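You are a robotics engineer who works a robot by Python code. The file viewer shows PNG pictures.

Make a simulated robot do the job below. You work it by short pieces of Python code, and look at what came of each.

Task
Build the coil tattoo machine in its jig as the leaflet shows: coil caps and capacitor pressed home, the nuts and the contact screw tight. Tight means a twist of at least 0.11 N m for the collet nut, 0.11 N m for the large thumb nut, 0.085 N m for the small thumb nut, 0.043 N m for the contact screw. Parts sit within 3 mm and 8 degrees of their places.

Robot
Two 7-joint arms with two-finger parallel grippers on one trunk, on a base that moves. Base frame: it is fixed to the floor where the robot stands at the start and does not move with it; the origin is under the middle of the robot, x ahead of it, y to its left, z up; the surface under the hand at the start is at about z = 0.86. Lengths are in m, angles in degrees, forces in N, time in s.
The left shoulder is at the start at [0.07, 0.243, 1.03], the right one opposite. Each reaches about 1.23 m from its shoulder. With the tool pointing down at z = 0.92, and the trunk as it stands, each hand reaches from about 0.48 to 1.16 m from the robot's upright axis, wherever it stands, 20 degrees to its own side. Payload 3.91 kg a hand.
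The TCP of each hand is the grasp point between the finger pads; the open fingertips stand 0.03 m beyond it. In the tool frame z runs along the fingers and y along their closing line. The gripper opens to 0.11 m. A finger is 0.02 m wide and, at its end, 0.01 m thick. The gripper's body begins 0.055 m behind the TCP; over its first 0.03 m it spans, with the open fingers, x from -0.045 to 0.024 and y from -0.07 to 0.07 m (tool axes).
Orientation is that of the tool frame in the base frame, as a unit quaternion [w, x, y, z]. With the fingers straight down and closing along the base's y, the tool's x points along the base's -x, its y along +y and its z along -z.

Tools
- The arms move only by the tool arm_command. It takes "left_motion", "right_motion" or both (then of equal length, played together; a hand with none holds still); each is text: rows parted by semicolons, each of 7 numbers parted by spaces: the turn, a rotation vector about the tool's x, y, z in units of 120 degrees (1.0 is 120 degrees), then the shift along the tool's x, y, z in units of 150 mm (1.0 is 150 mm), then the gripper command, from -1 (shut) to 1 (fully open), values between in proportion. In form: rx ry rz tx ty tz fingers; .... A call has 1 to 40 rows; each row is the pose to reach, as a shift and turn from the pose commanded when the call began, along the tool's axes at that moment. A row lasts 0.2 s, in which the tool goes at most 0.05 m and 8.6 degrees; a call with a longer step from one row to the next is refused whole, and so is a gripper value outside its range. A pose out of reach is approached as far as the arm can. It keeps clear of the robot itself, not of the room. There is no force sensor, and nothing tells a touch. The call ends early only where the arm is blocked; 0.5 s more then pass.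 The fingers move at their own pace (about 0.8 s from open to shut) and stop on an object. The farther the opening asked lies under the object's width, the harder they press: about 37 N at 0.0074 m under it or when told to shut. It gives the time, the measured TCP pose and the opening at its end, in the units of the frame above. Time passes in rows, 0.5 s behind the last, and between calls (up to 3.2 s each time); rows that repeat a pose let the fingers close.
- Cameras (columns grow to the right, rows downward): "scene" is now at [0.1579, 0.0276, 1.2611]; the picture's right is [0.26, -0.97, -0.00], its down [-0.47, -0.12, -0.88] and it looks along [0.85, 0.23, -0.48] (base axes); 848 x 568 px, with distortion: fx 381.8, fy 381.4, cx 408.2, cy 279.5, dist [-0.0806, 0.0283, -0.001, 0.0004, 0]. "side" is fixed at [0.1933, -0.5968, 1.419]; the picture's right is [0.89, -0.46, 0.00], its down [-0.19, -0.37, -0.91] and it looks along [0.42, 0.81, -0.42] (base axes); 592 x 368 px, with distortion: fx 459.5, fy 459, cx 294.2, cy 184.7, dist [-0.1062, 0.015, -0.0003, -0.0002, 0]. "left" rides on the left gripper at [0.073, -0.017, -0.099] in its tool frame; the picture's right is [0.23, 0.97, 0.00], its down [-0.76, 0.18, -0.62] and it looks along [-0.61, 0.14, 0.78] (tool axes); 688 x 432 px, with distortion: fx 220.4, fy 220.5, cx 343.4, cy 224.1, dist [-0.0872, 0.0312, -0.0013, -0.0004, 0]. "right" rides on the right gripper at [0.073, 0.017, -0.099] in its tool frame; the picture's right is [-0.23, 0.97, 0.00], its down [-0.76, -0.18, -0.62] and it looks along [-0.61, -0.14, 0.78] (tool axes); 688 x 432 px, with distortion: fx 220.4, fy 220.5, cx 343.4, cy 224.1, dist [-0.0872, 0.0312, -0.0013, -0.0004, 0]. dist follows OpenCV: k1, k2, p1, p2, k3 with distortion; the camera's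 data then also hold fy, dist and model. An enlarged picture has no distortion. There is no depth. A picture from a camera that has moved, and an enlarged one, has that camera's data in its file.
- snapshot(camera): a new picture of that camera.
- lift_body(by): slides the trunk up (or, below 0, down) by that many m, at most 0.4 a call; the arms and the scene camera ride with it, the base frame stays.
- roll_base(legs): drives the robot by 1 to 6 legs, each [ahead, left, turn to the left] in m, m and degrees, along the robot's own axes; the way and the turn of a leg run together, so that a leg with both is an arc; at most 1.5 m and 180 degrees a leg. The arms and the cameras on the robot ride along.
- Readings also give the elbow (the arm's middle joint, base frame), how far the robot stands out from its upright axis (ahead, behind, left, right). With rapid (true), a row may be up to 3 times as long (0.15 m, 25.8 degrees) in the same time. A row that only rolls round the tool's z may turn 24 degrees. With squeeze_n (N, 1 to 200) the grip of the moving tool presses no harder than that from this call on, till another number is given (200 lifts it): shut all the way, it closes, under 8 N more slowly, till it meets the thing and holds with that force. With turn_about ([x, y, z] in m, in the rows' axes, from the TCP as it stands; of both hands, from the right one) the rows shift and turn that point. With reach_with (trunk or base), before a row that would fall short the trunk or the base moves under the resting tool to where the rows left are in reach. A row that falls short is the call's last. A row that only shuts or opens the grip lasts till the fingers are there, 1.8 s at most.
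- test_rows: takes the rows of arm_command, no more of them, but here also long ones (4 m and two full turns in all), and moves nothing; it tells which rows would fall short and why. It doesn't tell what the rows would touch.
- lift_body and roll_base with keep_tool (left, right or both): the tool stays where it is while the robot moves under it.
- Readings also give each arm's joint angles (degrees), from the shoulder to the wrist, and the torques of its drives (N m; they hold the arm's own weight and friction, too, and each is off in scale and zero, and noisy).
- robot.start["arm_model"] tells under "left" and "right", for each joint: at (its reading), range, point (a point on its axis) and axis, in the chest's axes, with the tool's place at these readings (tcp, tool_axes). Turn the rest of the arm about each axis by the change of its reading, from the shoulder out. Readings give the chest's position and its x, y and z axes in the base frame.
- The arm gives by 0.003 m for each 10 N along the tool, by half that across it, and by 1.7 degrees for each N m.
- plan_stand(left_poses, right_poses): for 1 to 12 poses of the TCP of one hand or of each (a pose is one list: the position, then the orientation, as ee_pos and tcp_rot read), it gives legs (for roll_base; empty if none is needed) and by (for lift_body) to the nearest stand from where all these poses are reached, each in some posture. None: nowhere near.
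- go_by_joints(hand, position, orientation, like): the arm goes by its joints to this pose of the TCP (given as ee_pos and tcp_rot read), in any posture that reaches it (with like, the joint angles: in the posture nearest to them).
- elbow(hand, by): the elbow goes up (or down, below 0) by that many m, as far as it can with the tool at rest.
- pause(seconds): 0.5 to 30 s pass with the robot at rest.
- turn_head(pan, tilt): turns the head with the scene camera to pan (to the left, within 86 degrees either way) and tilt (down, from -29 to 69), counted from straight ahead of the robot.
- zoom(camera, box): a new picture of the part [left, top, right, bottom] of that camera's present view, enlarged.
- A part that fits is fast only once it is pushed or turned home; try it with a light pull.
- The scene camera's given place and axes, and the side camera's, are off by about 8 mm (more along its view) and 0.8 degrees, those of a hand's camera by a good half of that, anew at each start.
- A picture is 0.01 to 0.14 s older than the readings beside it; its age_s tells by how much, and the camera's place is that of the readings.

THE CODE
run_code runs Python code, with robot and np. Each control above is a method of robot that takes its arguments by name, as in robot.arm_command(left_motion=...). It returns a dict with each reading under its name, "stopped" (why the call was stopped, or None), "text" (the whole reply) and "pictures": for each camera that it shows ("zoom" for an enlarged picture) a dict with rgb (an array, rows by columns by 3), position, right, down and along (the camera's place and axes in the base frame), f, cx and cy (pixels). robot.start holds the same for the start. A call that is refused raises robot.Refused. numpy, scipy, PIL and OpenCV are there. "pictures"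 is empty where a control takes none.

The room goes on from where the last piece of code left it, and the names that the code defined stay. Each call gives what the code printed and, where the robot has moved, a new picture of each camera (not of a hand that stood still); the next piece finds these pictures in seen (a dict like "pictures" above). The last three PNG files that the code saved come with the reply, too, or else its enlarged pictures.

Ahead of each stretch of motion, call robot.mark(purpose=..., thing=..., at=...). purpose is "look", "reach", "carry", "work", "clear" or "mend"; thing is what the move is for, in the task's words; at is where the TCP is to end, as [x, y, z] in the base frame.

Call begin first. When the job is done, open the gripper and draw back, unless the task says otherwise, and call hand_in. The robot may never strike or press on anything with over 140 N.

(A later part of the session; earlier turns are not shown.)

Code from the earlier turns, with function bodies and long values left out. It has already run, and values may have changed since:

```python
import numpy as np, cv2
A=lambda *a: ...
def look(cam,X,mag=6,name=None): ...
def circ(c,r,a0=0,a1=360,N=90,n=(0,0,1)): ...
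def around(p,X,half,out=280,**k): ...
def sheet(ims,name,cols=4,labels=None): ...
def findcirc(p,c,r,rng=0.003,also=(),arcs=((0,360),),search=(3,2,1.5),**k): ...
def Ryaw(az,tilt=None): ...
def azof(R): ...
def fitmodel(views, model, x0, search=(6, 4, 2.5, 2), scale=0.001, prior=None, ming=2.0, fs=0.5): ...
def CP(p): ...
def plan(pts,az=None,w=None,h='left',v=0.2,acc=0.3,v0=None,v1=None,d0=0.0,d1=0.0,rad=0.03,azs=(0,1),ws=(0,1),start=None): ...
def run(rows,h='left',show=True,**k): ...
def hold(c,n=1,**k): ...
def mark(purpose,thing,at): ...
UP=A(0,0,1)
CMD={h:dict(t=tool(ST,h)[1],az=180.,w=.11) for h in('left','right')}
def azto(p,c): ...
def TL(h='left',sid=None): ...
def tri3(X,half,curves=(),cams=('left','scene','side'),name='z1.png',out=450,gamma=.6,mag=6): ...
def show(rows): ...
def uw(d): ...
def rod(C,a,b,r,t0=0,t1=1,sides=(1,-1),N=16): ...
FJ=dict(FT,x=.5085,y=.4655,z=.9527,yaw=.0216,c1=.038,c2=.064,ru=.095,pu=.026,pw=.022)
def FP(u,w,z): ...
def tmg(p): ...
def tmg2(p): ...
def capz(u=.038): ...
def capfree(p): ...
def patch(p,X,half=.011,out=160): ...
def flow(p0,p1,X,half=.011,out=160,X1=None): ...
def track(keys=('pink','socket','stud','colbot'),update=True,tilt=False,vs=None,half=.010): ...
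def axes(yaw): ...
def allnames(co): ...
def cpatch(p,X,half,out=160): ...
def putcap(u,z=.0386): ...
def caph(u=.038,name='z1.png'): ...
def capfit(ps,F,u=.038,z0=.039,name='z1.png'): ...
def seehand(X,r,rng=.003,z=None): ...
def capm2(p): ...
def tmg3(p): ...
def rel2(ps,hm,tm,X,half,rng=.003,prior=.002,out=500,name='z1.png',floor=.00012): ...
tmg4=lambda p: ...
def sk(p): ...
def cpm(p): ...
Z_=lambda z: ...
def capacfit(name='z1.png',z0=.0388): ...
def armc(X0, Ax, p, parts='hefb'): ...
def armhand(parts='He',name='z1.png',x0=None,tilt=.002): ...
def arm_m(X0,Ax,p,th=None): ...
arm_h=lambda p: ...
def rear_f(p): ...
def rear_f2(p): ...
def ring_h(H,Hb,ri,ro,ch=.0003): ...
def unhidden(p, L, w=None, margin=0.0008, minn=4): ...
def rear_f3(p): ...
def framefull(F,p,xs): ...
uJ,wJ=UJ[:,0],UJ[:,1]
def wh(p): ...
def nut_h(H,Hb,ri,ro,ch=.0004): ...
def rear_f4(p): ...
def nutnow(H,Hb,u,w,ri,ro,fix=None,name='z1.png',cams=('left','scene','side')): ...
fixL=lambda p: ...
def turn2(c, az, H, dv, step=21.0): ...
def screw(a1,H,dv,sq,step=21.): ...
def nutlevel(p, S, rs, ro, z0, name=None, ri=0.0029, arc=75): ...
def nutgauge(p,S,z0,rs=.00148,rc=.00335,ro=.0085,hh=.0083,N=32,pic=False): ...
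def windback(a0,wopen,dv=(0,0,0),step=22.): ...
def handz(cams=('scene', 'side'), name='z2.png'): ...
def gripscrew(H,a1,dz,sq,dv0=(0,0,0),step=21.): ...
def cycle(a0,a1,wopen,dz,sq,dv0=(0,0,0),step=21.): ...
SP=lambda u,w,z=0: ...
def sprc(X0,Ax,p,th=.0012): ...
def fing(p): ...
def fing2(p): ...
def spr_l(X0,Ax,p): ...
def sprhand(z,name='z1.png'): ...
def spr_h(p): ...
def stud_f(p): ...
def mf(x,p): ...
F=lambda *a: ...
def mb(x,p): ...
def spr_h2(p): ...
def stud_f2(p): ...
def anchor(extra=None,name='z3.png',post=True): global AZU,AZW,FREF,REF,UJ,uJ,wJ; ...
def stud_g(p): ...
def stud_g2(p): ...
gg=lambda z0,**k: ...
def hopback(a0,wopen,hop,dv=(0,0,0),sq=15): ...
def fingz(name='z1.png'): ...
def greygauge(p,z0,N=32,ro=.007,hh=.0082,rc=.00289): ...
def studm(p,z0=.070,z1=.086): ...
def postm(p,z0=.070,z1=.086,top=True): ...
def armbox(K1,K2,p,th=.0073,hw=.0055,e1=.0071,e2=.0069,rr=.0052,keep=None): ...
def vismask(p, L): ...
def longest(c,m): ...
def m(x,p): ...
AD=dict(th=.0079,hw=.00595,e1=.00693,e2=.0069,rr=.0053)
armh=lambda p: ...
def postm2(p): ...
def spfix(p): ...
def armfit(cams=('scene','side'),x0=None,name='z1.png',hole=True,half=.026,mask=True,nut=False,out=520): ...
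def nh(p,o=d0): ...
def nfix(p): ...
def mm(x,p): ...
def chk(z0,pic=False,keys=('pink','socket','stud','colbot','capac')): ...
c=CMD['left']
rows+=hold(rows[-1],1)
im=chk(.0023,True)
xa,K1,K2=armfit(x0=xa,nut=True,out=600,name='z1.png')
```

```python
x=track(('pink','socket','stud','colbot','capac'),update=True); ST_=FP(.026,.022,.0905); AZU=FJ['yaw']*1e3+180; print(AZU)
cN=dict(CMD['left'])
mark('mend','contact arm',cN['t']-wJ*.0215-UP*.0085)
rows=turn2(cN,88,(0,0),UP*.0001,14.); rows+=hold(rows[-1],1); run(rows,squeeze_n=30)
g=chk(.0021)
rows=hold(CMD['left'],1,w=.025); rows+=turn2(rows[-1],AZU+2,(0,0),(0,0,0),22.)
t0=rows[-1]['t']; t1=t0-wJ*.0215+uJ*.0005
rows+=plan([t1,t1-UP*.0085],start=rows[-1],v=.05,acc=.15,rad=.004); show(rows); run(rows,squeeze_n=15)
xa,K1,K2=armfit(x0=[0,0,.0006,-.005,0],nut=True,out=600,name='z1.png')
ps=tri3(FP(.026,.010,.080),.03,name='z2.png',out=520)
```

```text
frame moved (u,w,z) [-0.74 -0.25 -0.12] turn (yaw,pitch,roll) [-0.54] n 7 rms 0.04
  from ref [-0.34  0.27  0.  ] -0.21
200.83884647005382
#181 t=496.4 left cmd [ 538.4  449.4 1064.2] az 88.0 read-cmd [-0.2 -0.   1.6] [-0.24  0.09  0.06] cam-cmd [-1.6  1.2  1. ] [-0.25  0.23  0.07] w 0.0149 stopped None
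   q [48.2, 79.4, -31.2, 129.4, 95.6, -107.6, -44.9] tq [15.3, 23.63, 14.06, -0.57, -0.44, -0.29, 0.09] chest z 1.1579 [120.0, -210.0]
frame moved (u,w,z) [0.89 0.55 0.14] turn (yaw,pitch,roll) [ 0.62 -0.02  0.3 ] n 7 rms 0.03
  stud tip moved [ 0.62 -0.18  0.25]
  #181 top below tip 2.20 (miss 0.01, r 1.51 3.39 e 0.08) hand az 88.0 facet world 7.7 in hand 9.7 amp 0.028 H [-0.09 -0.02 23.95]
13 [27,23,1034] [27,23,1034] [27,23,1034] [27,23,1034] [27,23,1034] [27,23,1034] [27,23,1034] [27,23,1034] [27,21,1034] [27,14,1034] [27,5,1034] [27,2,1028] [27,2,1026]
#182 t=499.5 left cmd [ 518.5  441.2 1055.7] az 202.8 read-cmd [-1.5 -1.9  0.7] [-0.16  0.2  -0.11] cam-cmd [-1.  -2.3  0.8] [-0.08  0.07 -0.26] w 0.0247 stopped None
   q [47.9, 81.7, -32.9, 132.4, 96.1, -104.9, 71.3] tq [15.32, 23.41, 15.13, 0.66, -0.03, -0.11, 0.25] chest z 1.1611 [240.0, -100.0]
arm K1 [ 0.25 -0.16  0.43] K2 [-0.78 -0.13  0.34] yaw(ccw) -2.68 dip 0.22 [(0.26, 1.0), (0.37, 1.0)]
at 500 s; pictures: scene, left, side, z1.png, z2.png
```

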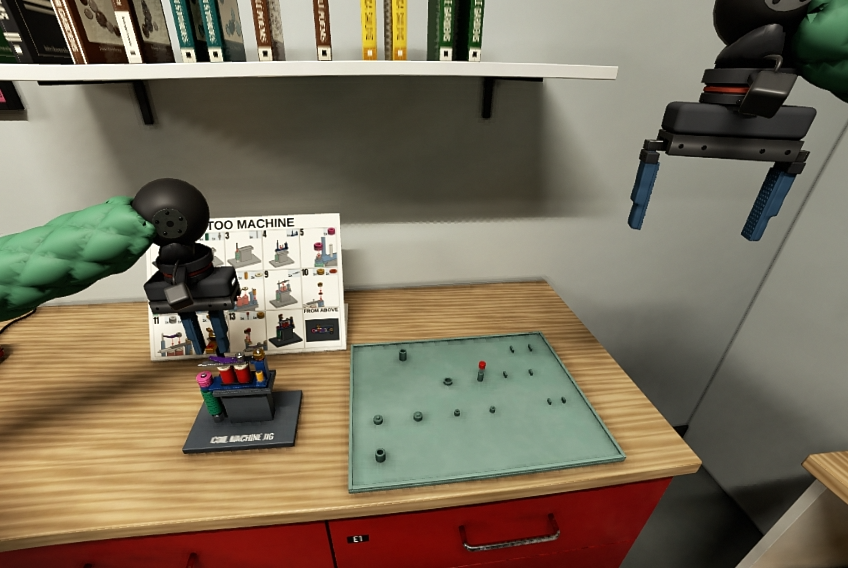

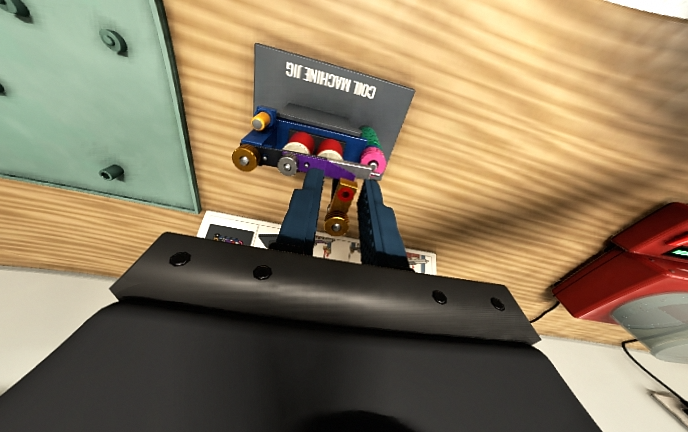

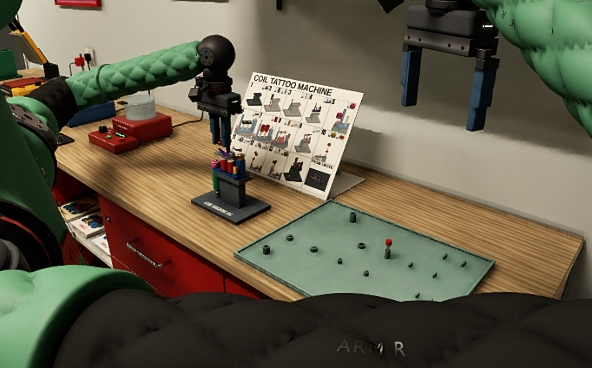

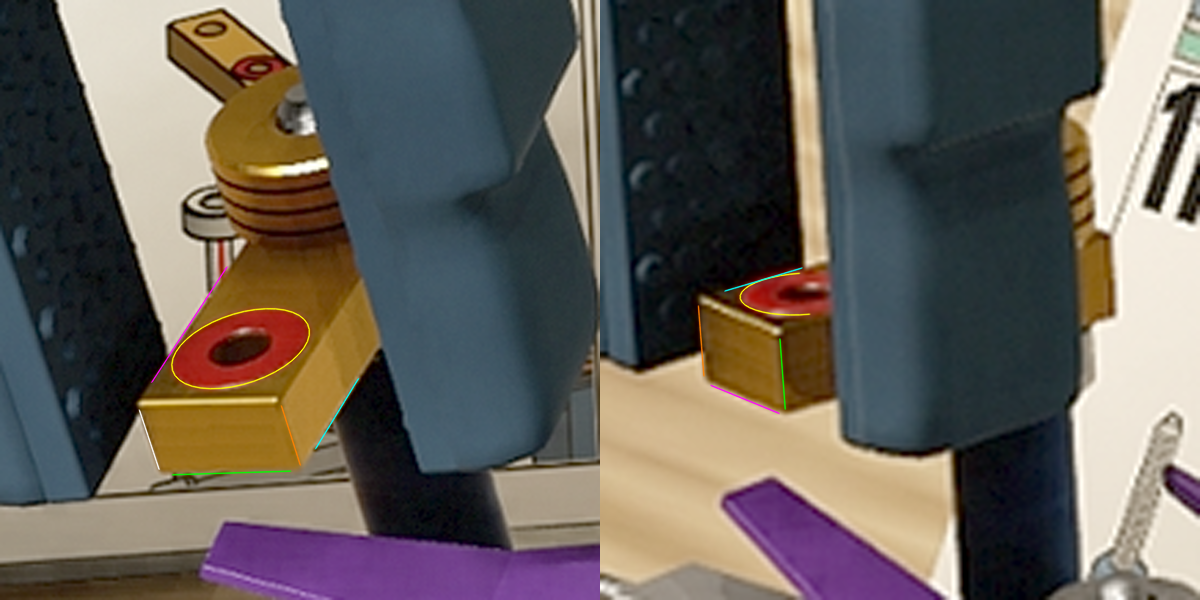

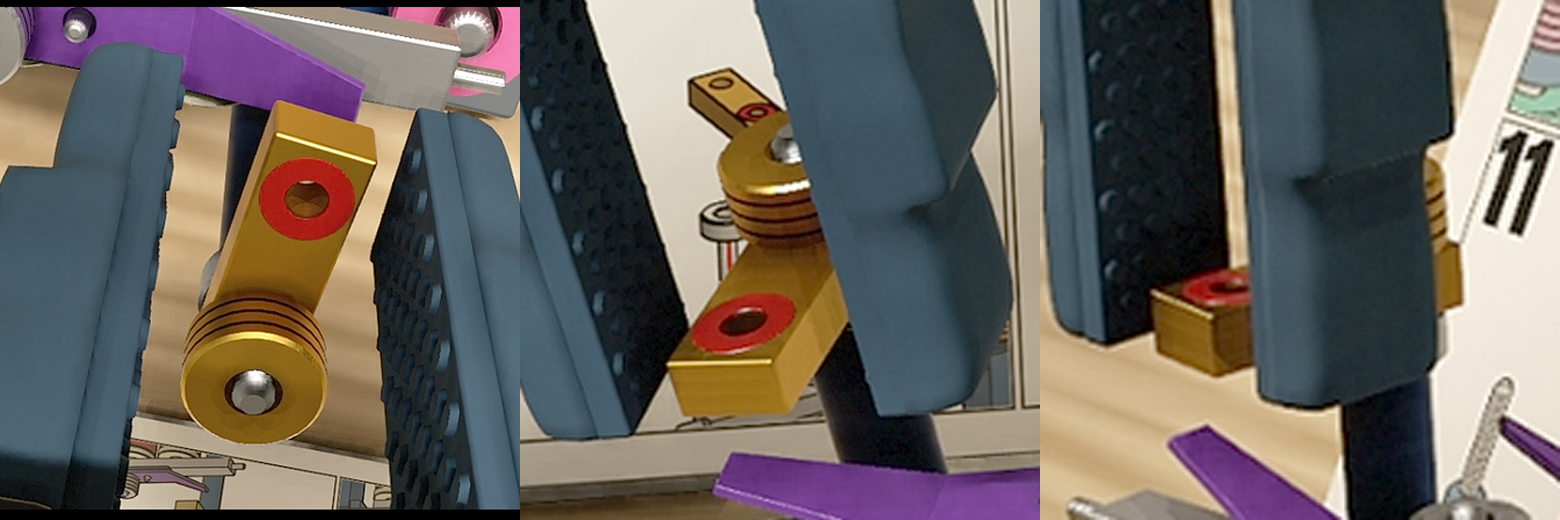

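```python
x=track(('pink','socket','stud','colbot','capac'),update=True); ST_=FP(.026,.022,.0905)
def armhand(pic='z3.png'):
    R_,t_=TL(); p=look('left',FP(.026,.008,.08),3.5)
    cS,rS,eS,_=findcirc(p,ST_,.0015,.004); c2,r2,e2,_=findcirc(p,FP(.025,0,.0793),.0053,.004,also=[.0024])
    pr=look('left',FP(.095,0,.067),5); cR,rR,eR,_=findcirc(pr,FP(.095,0,.067),.0015,.004)
    def KK(x):
        a=np.radians(FJ['yaw']*1e3+180+x[2]*1e3); K2=A(c2[0]+x[0],c2[1]+x[1],c2[2]-.0001); return K2-.022*A(np.cos(a),np.sin(a),0),K2
    def m(x,p):
        L=armbox(*KK(x),p,keep=1,**AD); return [L[1],L[3][13:],L[4][13:],L[5]]
    x,e=fitmodel([p],m,[0,0,-.002],search=(10,6,4,2.5,2),prior=[.001,.001,.02]); K1,K2=KK(x)
    fy=np.degrees(np.arctan2(*(cR-cS)[1::-1]))-np.degrees(np.arctan2(*(FP(.095,0,0)-FP(.026,.022,0))[1::-1]))
    print('stud in hand',((cS-t_)@R_*1e3).round(2),round(rS*1e3,2),'K2 in hand',((K2-t_)@R_*1e3).round(2),'K1-stud',uw(K1-cS),'K2-stud',uw(K2-cS),'arm yaw %.2f frame yaw by studs %.2f (r %.2f) hand %.2f'%(x[2]*1e3,fy,rR*1e3,azof(R_)%360-FJ['yaw']*1e3-180),e)
    sheet([around(p,FP(.026,.008,.08),.024,700,gamma=.6,curves=m(x,p)+[circ(cS,rS)]),around(pr,cR,.012,700,gamma=.6,curves=[circ(cR,rR)])],pic,2)
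    return (cS-t_)@R_,(K2-t_)@R_
HSt,HK2n=armhand()
```

```text
frame moved (u,w,z) [ 0.77  0.05 -0.01] turn (yaw,pitch,roll) [0.93] n 7 rms 0.04
  from ref [0.42 0.32 0.  ] 0.72
stud in hand [-18.63   1.27  13.5 ] 0.93 K2 in hand [-1.28  3.1  24.8 ] K1-stud [ -0.08   4.57 -11.3 ] K2-stud [ -1.29 -17.4  -11.3 ] arm yaw -3.88 frame yaw by studs 0.58 (r 1.30) hand 1.07 [(0.54, 1.0)]
at 500 s; pictures: z3.png
```

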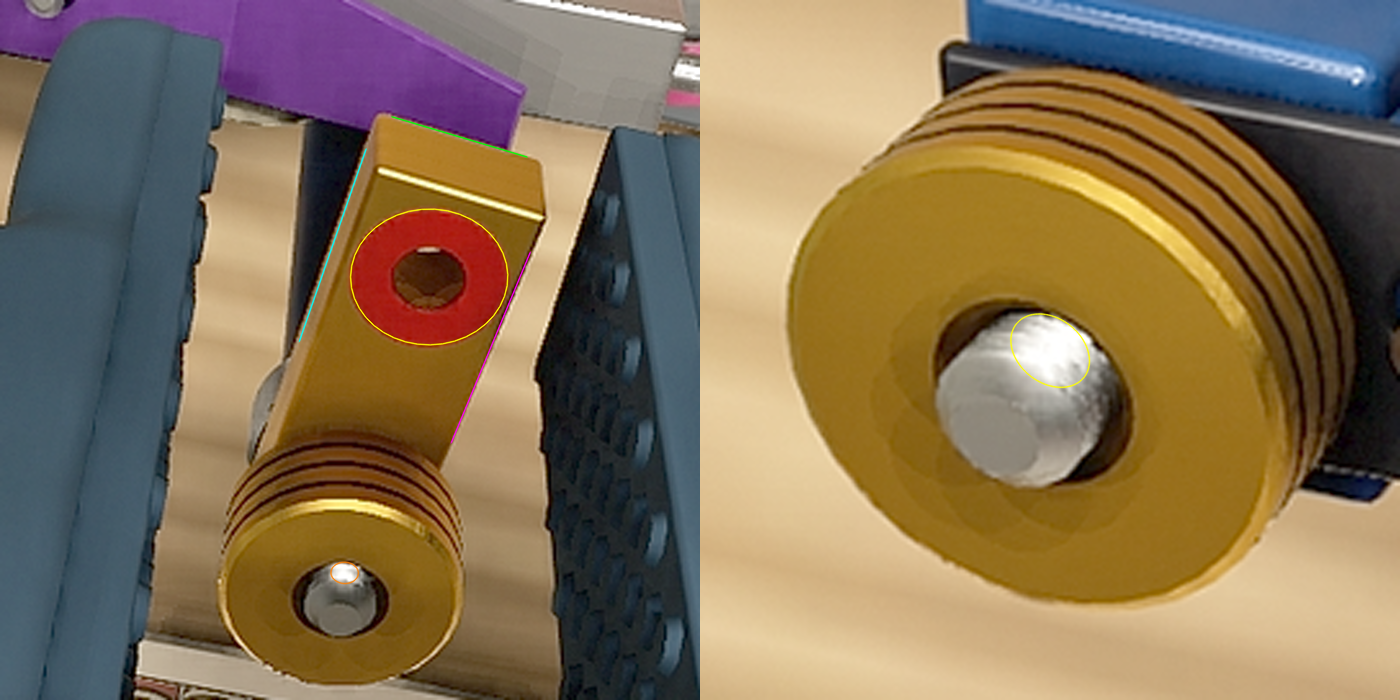

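```python
c=CMD['left']; azp=FJ['yaw']*1e3+180+2.6
c1=dict(c,az=azp,t=c['t']+Ryaw(c['az'])@A(0,.0006,0))
rows=hold(c1,1)+hold(c1,1,w=0.0)+hold(c1,1,w=0.0); run(rows,squeeze_n=15)
x=track(('pink','socket','stud','colbot','capac'),update=True); ST_=FP(.026,.022,.0905)
HSt,HK2n=armhand()
```

```text
#183 t=501.0 left cmd [ 518.3  441.8 1055.7] az 204.4 read-cmd [-1.  -0.6  2.1] [-0.07  0.34 -0.25] cam-cmd [-2.7 -0.6  1.8] [-0.01  0.13 -0.22] w 0.0126 stopped None
   q [47.9, 81.9, -32.8, 132.3, 96.2, -105.0, 72.7] tq [15.36, 22.68, 15.4, 0.11, -0.22, 0.39, 0.37] chest z 1.161 [240.0, -100.0]
frame moved (u,w,z) [0.23 0.49 0.22] turn (yaw,pitch,roll) [-0.35] n 7 rms 0.03
  from ref [0.65 0.81 0.  ] 0.37
stud in hand [-18.52  -1.54  13.5 ] 0.87 K2 in hand [-1.35  0.11 24.8 ] K1-stud [ -0.03   4.76 -11.3 ] K2-stud [ -0.66 -17.23 -11.3 ] arm yaw -1.99 frame yaw by studs 0.91 (r 1.39) hand 2.95 [(0.4, 0.88)]
at 501 s; pictures: scene, left, side, z3.png
```

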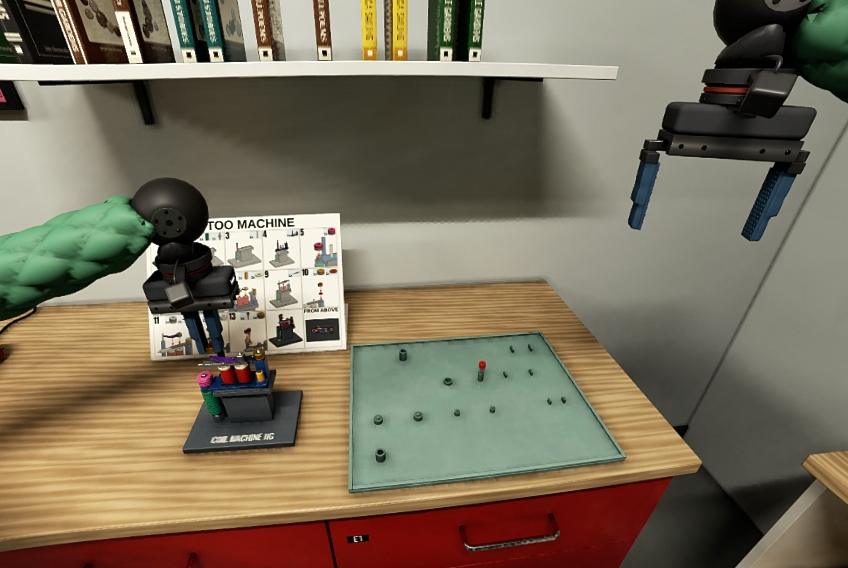

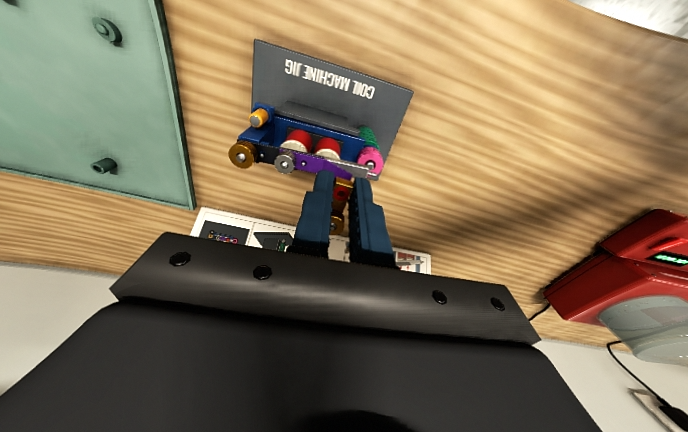

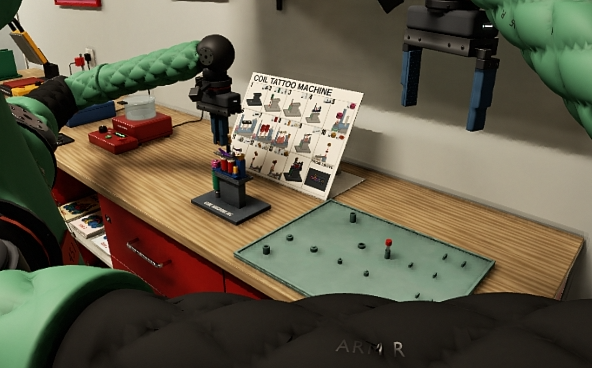

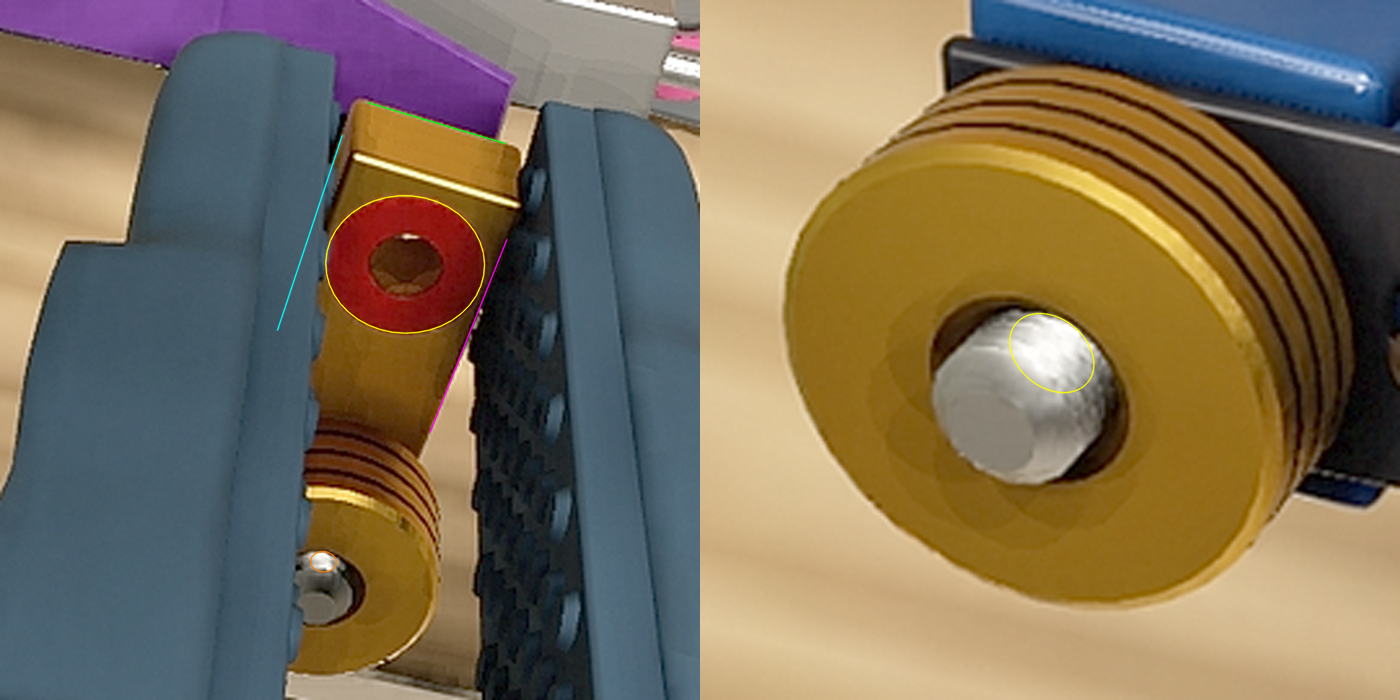

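```python
c=CMD['left']; rows=turn2(c,c['az']+4.5,A(-.0233,-.0016,0),(0,0,0),2.); rows+=hold(rows[-1],1); run(rows,squeeze_n=15)
x=track(('pink','socket','stud','colbot','capac'),update=True); ST_=FP(.026,.022,.0905)
HSt,HK2n=armhand()
```

```text
#184 t=502.1 left cmd [ 519.   440.1 1055.7] az 208.9 read-cmd [-1.7 -0.6  1.1] [-0.09  0.33 -0.38] cam-cmd [-1.2 -1.1  1.7] [ 0.04  0.34 -0.35] w 0.0122 stopped None
   q [48.1, 81.5, -32.9, 132.3, 96.2, -105.3, 77.2] tq [15.17, 24.28, 15.42, -0.29, -0.36, -0.09, 0.33] chest z 1.1611 [250.0, -90.0]
frame moved (u,w,z) [-0.16  0.34  0.17] turn (yaw,pitch,roll) [-0.19] n 6 rms 0.03
  from ref [0.49 1.15 0.  ] 0.18
stud in hand [-18.58  -1.24  13.5 ] 1.01 K2 in hand [-1.26  0.06 24.8 ] K1-stud [ -0.56   4.6  -11.3 ] K2-stud [  1.07 -17.34 -11.3 ] arm yaw 4.07 frame yaw by studs 1.22 (r 1.24) hand 7.64 [(0.49, 0.87)]
at 502 s; pictures: scene, left, side, z3.png
```

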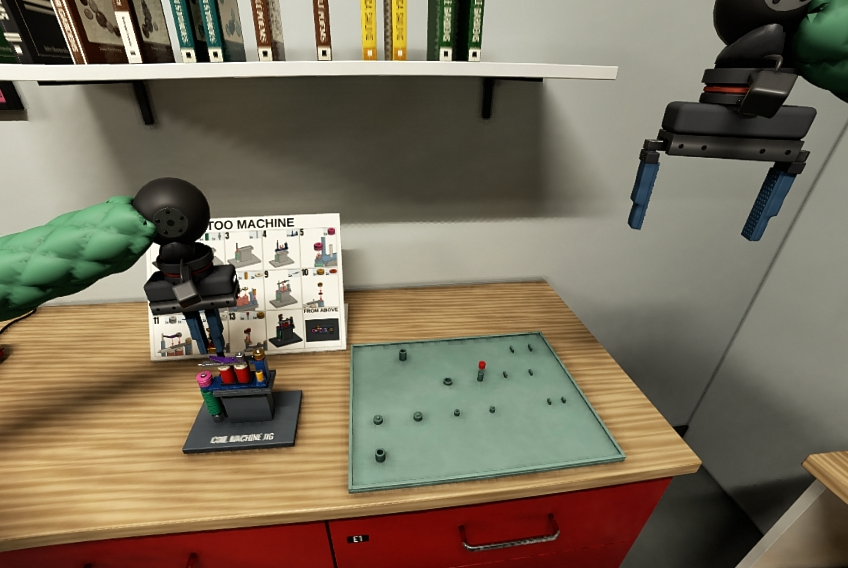

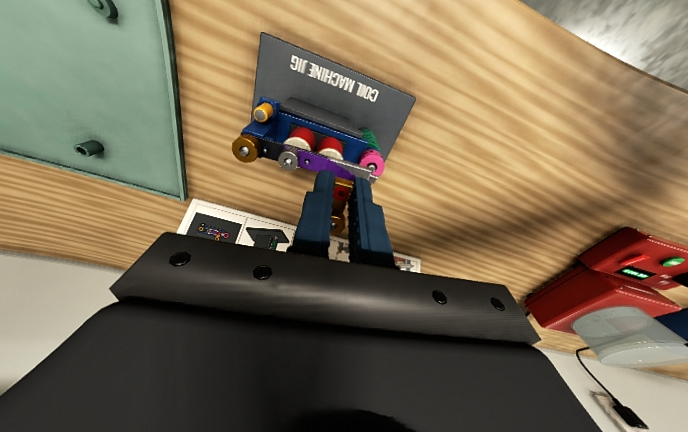

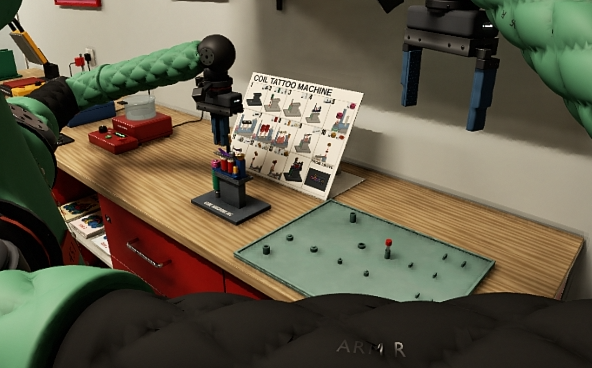

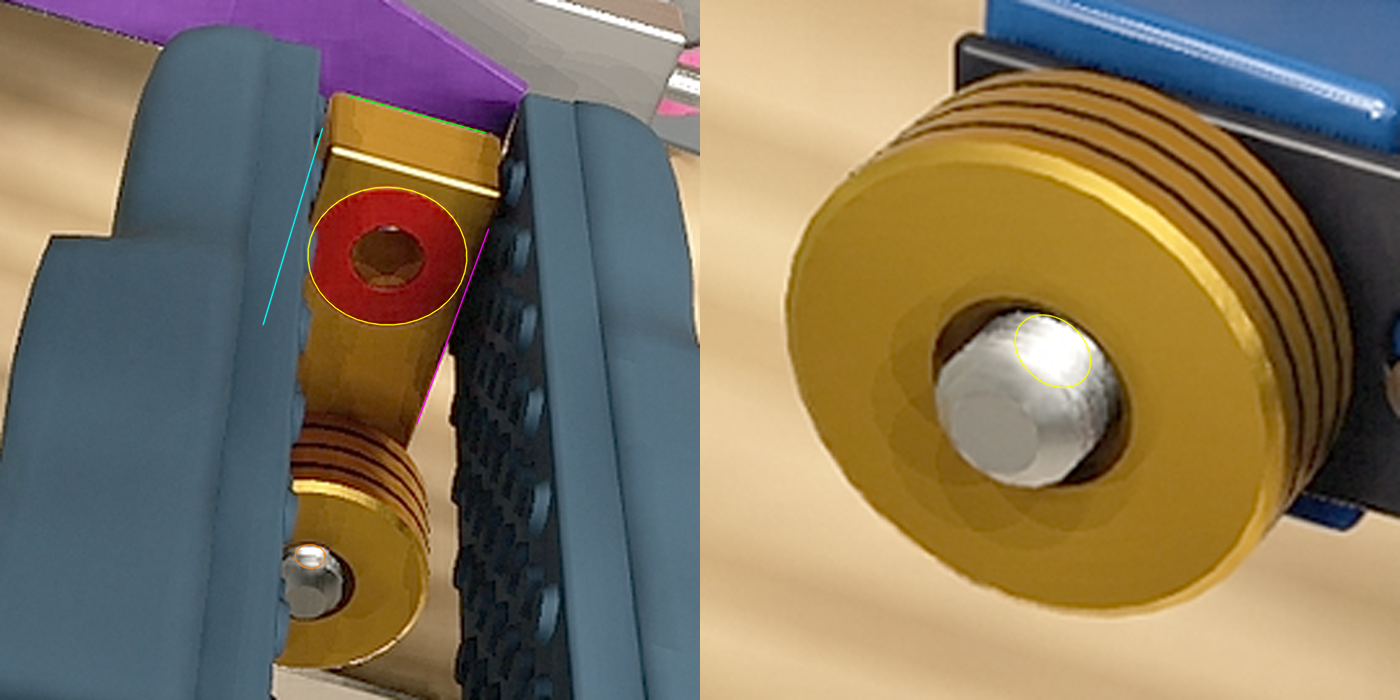

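```python
mark('work','large thumb nut',cN['t'])
rows=hold(CMD['left'],1,w=.025); t0=rows[-1]['t']; t1=cN['t']+wJ*.0002
rows+=plan([A(t0[0],t0[1],t1[2]),t1],start=rows[-1],az=175,azs=(.6,1),v=.05,acc=.15,rad=.003); show(rows); run(rows,squeeze_n=15)
x=track(('pink','socket','stud','colbot','capac'),update=True); ST_=FP(.026,.022,.0905)
im=chk(.0022,True); sheet([im],'z3.png',1)
xa,K1,K2=armfit(x0=[0,0,.0006,.003,0],nut=True,out=600,name='z1.png')
```

```text
9 [29,2,1026] [29,2,1028] [28,5,1034] [28,12,1034] [27,15,1034] [27,17,1034] [27,19,1034] [27,21,1034] [27,23,1034]
#185 t=504.5 left cmd [ 538.6  449.5 1064.1] az 175.0 read-cmd [-2.2 -0.4  2.2] [-0.22  0.12 -0.04] cam-cmd [-1.6 -0.5  2.2] [-0.21 -0.07 -0.14] w 0.0253 stopped None
   q [48.6, 79.6, -31.8, 129.5, 95.5, -107.3, 42.2] tq [16.84, 23.42, 15.2, 0.64, 0.02, -0.13, 0.27] chest z 1.1611 [210.0, -130.0]
frame moved (u,w,z) [-0.07 -0.67 -0.11] turn (yaw,pitch,roll) [0.46] n 7 rms 0.06
  from ref [0.42 0.48 0.  ] 0.64
frame moved (u,w,z) [ 0.09  0.25 -0.  ] turn (yaw,pitch,roll) [-0.26 -0.07  0.26] n 7 rms 0.05
  stud tip moved [ 0.08 -0.05  0.07]
  #185 top below tip 2.12 (miss 0.01, r 1.49 3.37 e 0.14) hand az 175.0 facet world 3.3 in hand 8.3 amp 0.028 H [ 0.52  0.61 23.95]
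arm K1 [0.09 0.05 0.69] K2 [1.23 0.1  0.5 ] yaw(ccw) 2.98 dip 0.48 [(0.23, 1.0), (0.17, 1.0)]
at 504 s; pictures: scene, left, side, z3.png, z1.png
```

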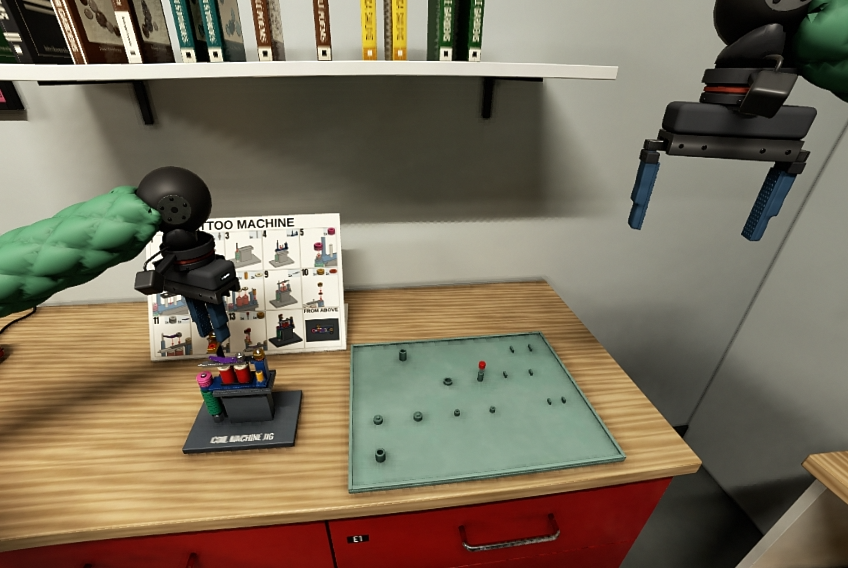

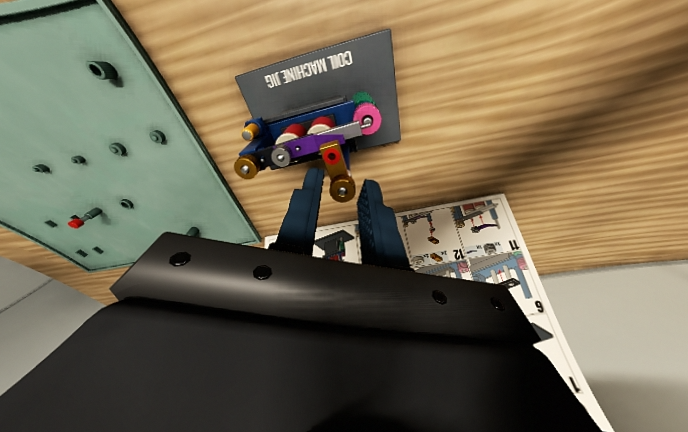

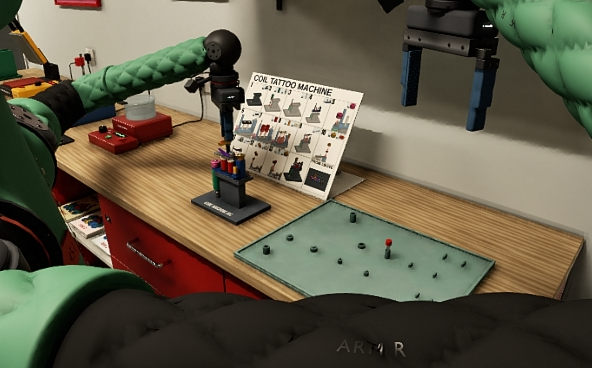

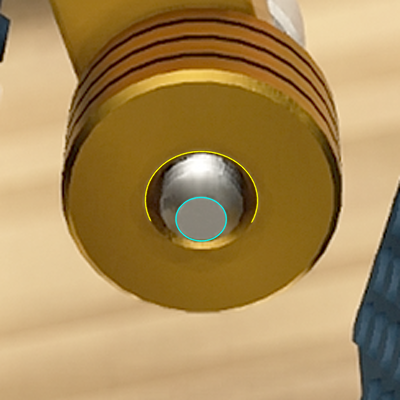

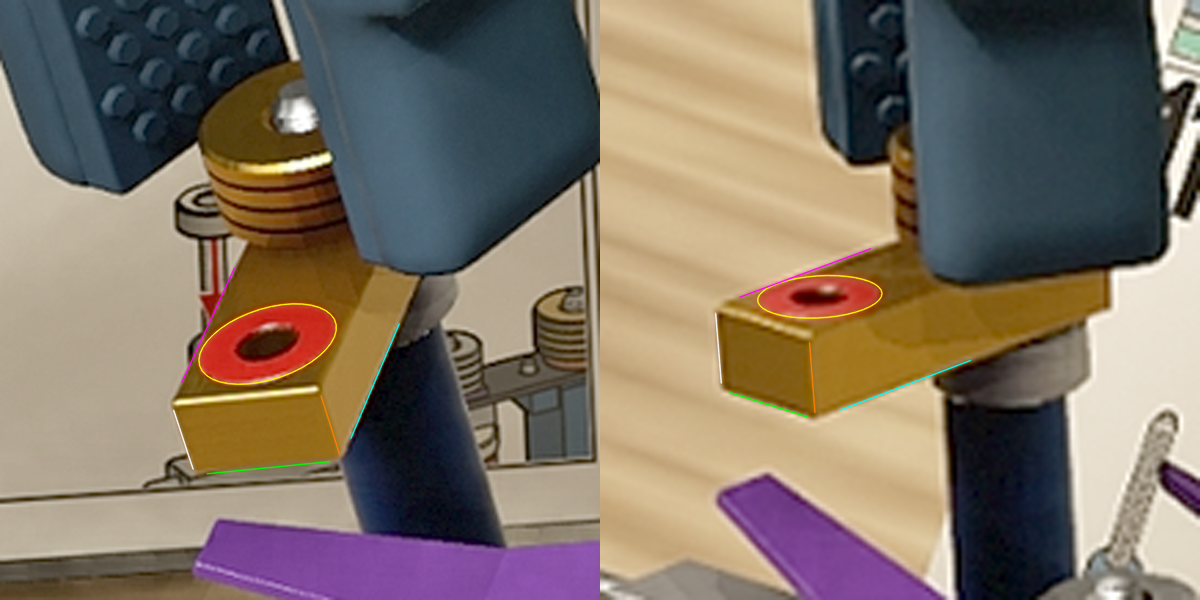

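```python
gripscrew(A(.0004,.0004,0),90,-.0001,30,step=14)
im=chk(.0023,True); sheet([im],'z3.png',1)
xa,K1,K2=armfit(x0=A(xa)+[0,0,0,-.002,0],nut=True,out=600,name='z1.png')
```

```text
#186 t=507.0 left cmd [ 538.2  449.9 1064. ] az 90.0 read-cmd [-1.5 -1.2  2.1] [ 0.16 -0.    0.32] cam-cmd [-2.  -0.8  1.6] [0.02 0.02 0.35] w 0.015 stopped None
   q [47.0, 79.0, -30.0, 129.7, 95.0, -108.0, -42.4] tq [14.76, 23.38, 14.01, 2.62, 0.42, -0.16, -0.09] chest z 1.1611 [130.0, -210.0]
frame moved (u,w,z) [-0.2  -0.82 -0.22] turn (yaw,pitch,roll) [-0.53 -0.33  0.12] n 7 rms 0.06
  stud tip moved [-0.52 -0.79 -0.31]
  #186 top below tip 2.26 (miss 0.03, r 1.52 3.42 e 0.11) hand az 90.0 facet world 4.4 in hand 4.4 amp 0.027 H [-0.48  0.03 24.37]
arm K1 [ 0.39 -0.17  0.89] K2 [ 0.88 -0.16  0.59] yaw(ccw) 1.27 dip 0.80 [(0.2, 1.0), (0.17, 1.0)]
at 507 s; pictures: scene, left, side, z3.png, z1.png
```

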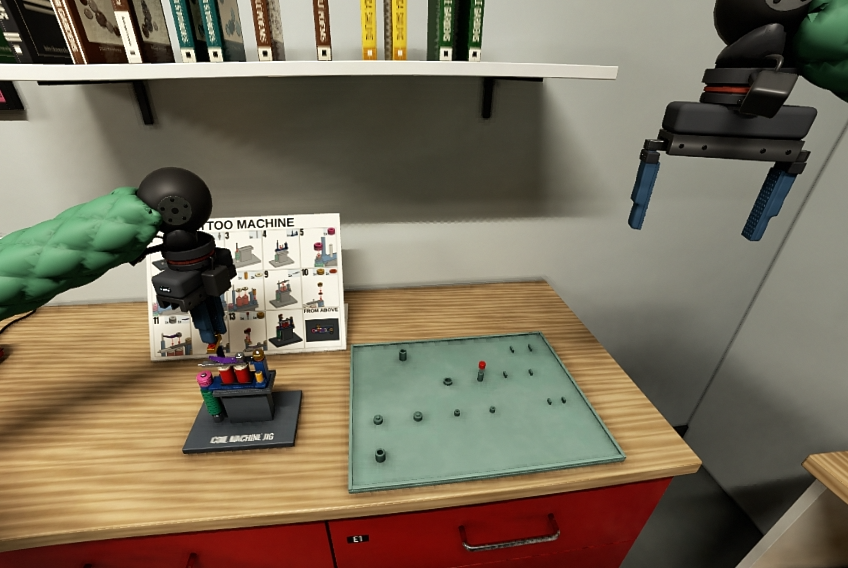

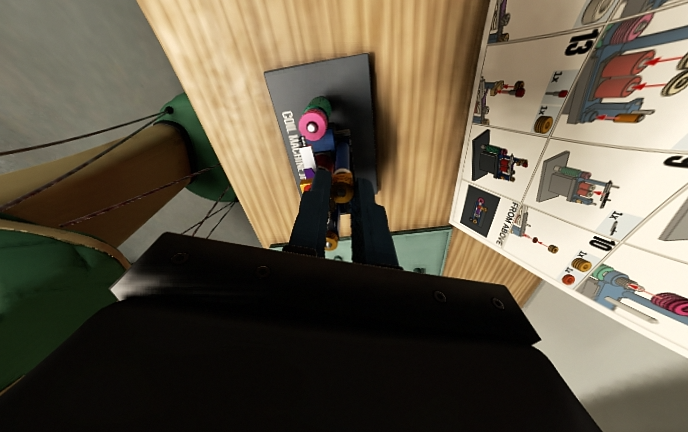

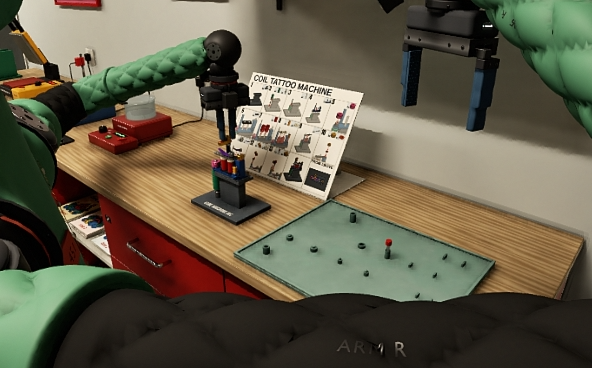

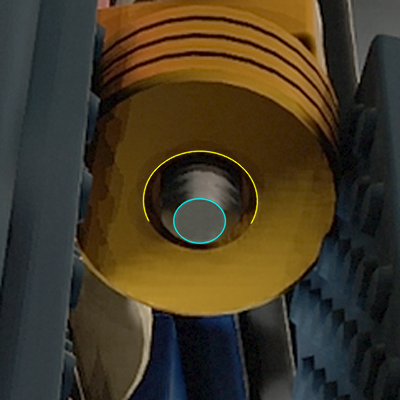

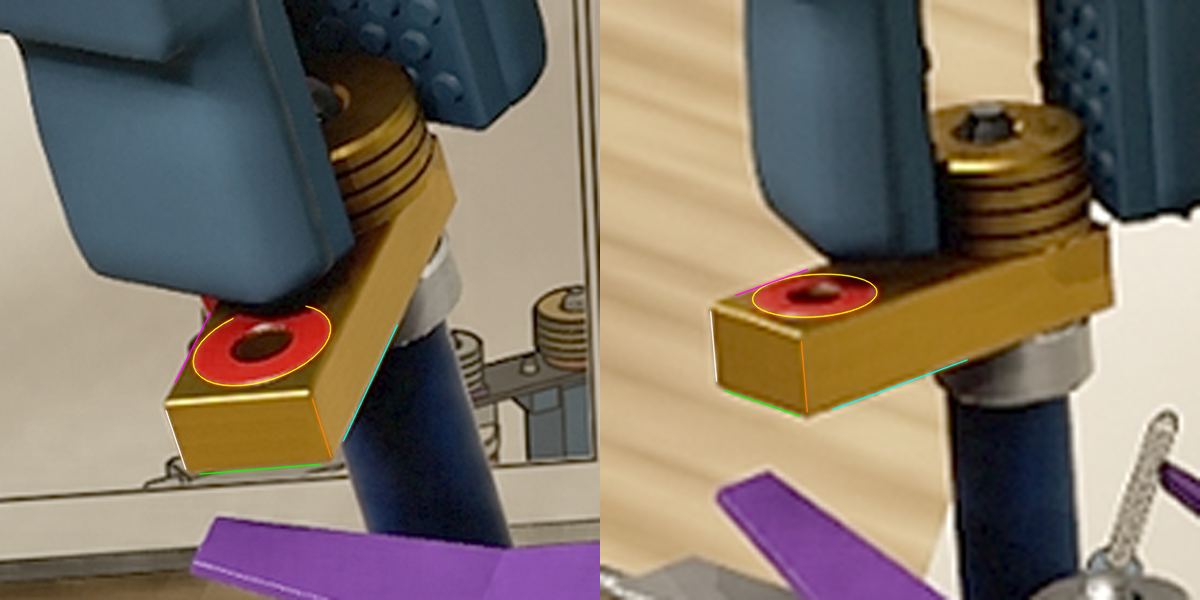

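```python
screw(70,A(-.0003,0,0),wJ*.0003,31,step=8)
im=chk(.0023,True); sheet([im],'z3.png',1)
xa,K1,K2=armfit(x0=xa,nut=True,out=600,name='z1.png')
```

```text
#187 t=508.1 left cmd [ 538.6  450.  1064. ] az 70.0 read-cmd [-1.6 -1.4  1.9] [0.03 0.16 0.21] cam-cmd [-1.5 -1.4  1.7] [-0.14  0.21  0.16] w 0.0158 stopped None
   q [47.8, 79.3, -31.0, 129.6, 95.3, -107.7, -62.5] tq [16.78, 23.68, 15.7, 0.5, -0.14, -0.34, 0.06] chest z 1.161 [110.0, -230.0]
frame moved (u,w,z) [-0.4  -0.75 -0.19] turn (yaw,pitch,roll) [-0.6  -0.23 -0.03] n 7 rms 0.03
  stud tip moved [-0.54 -0.45 -0.29]
  #187 top below tip 2.18 (miss 0.01, r 1.50 3.41 e 0.07) hand az 70.0 facet world 3.4 in hand 0.9 amp 0.029 H [ 0.06  0.02 24.27]
arm K1 [0.36 0.23 0.83] K2 [0.64 0.23 0.57] yaw(ccw) 0.72 dip 0.67 [(0.18, 1.0), (0.15, 1.0)]
at 508 s; pictures: scene, left, side, z3.png, z1.png
```

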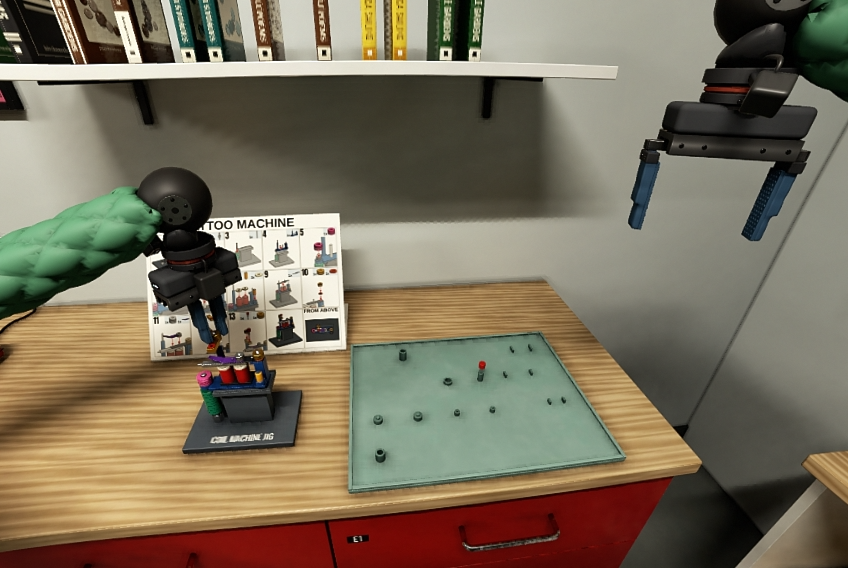

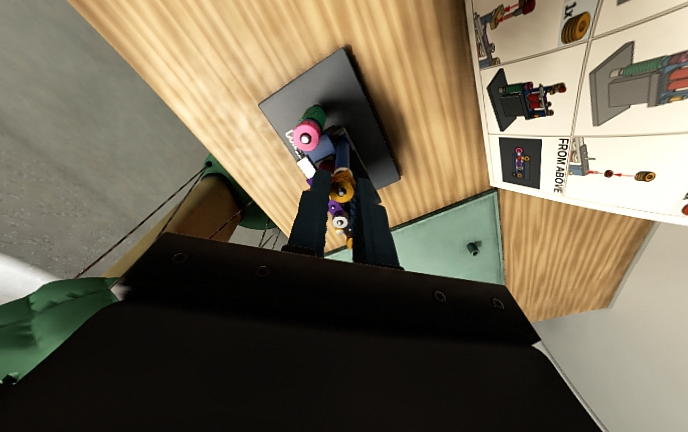

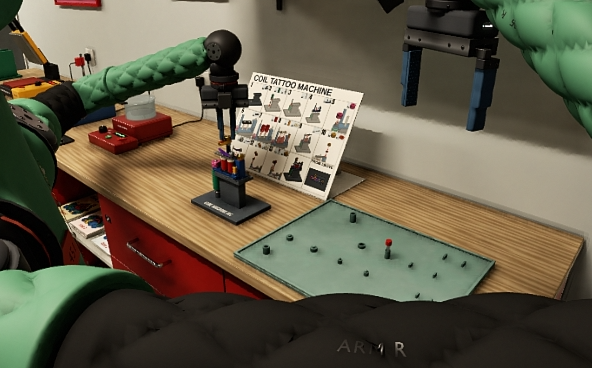

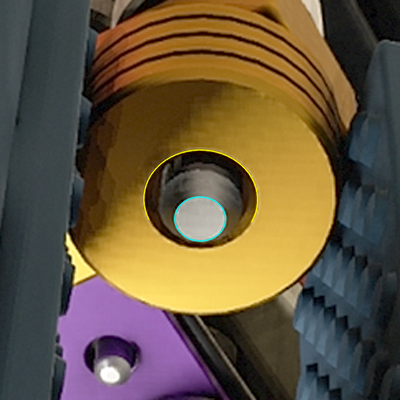

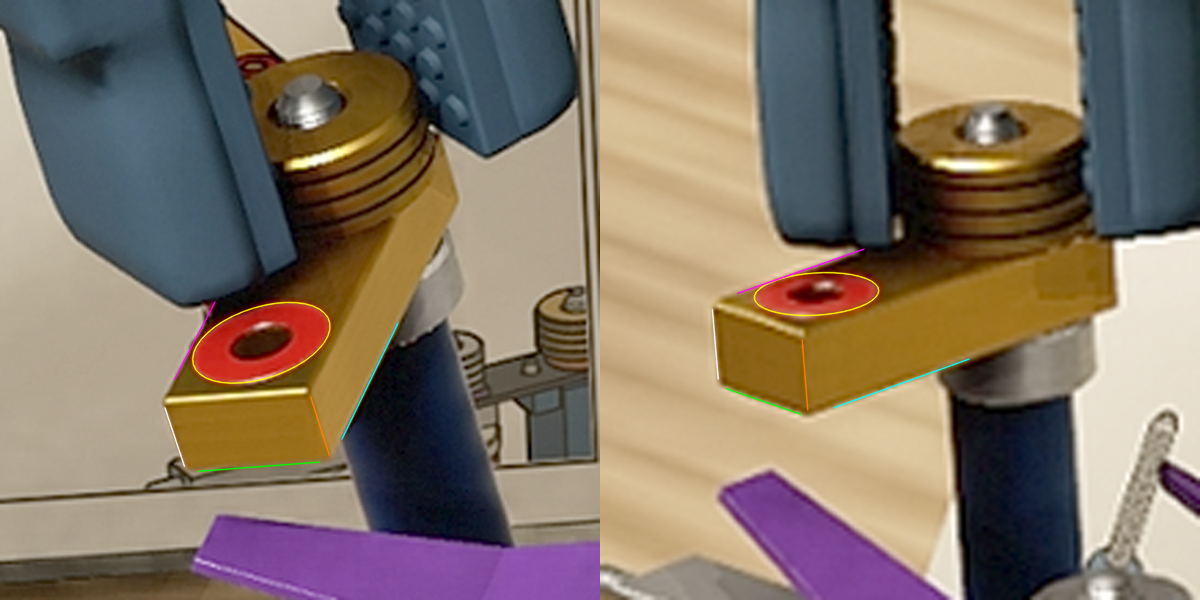

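```python
X=A(.737,.037,.897)
vs={k:look(k,X,mag=6) for k in('scene','side')}
sheet([around(p,X,.032,750,gamma=.6,curves=[circ(A(.737,.036,.911),.0067),circ(A(.737,.036,.901),.0067),circ(A(.737,.036,.8676),.005)]) for p in vs.values()],'z1.png',2)
```

```text
at 508 s; pictures: z1.png
```

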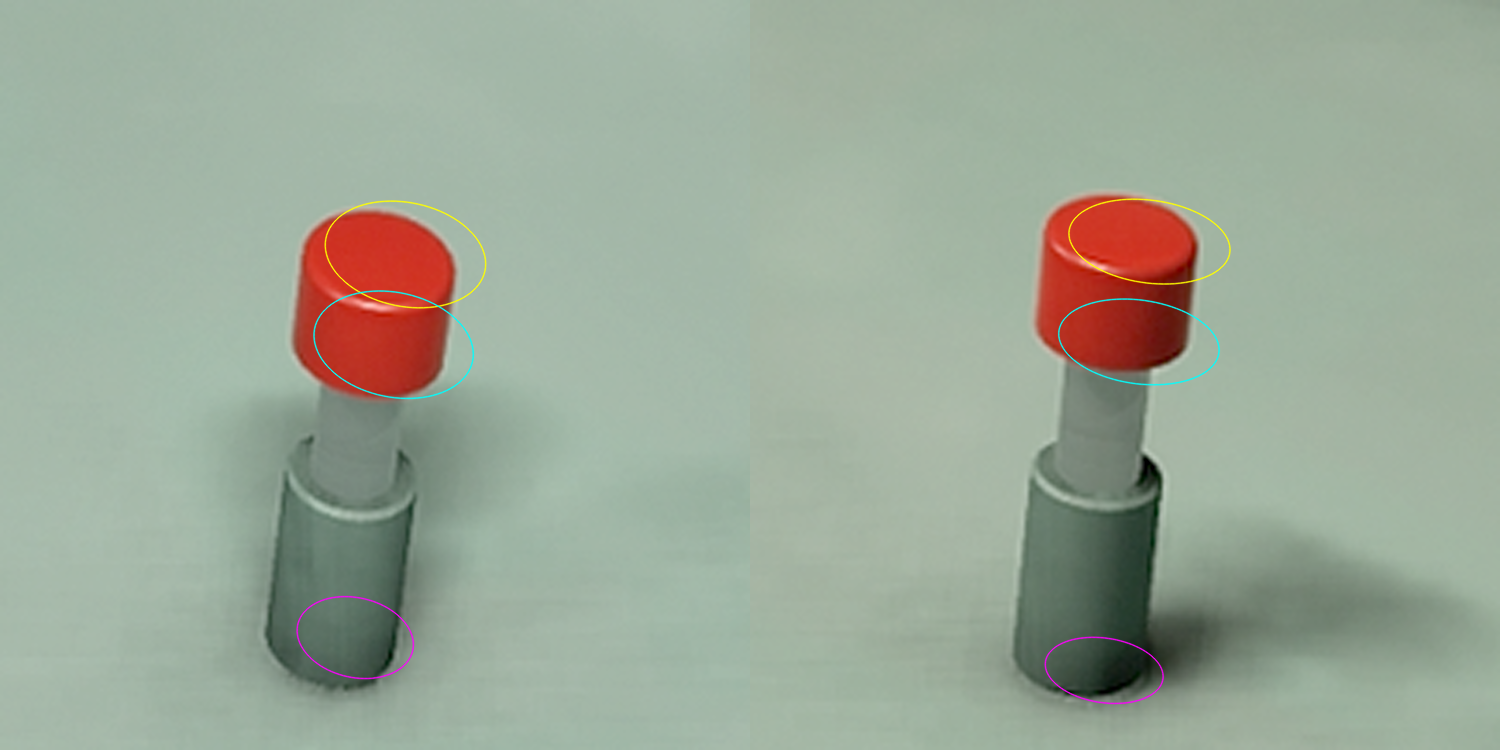

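```python
def cyl(p,c,z0,z1,r,top=True,bot=True,ch=.0003,t0=.1,t1=.9,N=12):
    T=A(c[0],c[1],z1); B=A(c[0],c[1],z0); az=azto(p,T); L=rod(CP(p),B,T,r,t0,t1,N=N)
    if top: L+=[circ(T-UP*ch,r-ch*.7,az+105,az+255,30)]
    if bot: L+=[circ(B+UP*ch,r-ch*.7,az-75,az+75,30)]
    return L
def m(x,p):
    return cyl(p,x[:2],x[2]-x[3],x[2],x[4])+rod(CP(p),A(x[0],x[1],.8905),A(x[0],x[1],.8955),x[5],N=10)+cyl(p,x[6:8],x[8],.886,x[9],top=False)
x,e=fitmodel(list(vs.values()),m,[.7358,.038,.9115,.010,.0064,.0035,.7355,.0385,.8676,.0056],search=(12,8,5,3,2)); print((x*1e3).round(2),e)
XC=x.copy()
sheet([around(p,X,.032,750,gamma=.6,curves=m(x,p)+[circ(A(x[0],x[1],.8876),.0035),circ(A(x[6],x[7],.8876),.0056)]) for p in vs.values()],'z1.png',2)
```

```text
[735.68  38.05 911.26  10.44   6.4    3.53 735.69  38.05 867.23   5.61] [(0.13, 0.99), (0.11, 1.0)]
at 508 s; pictures: z1.png
```

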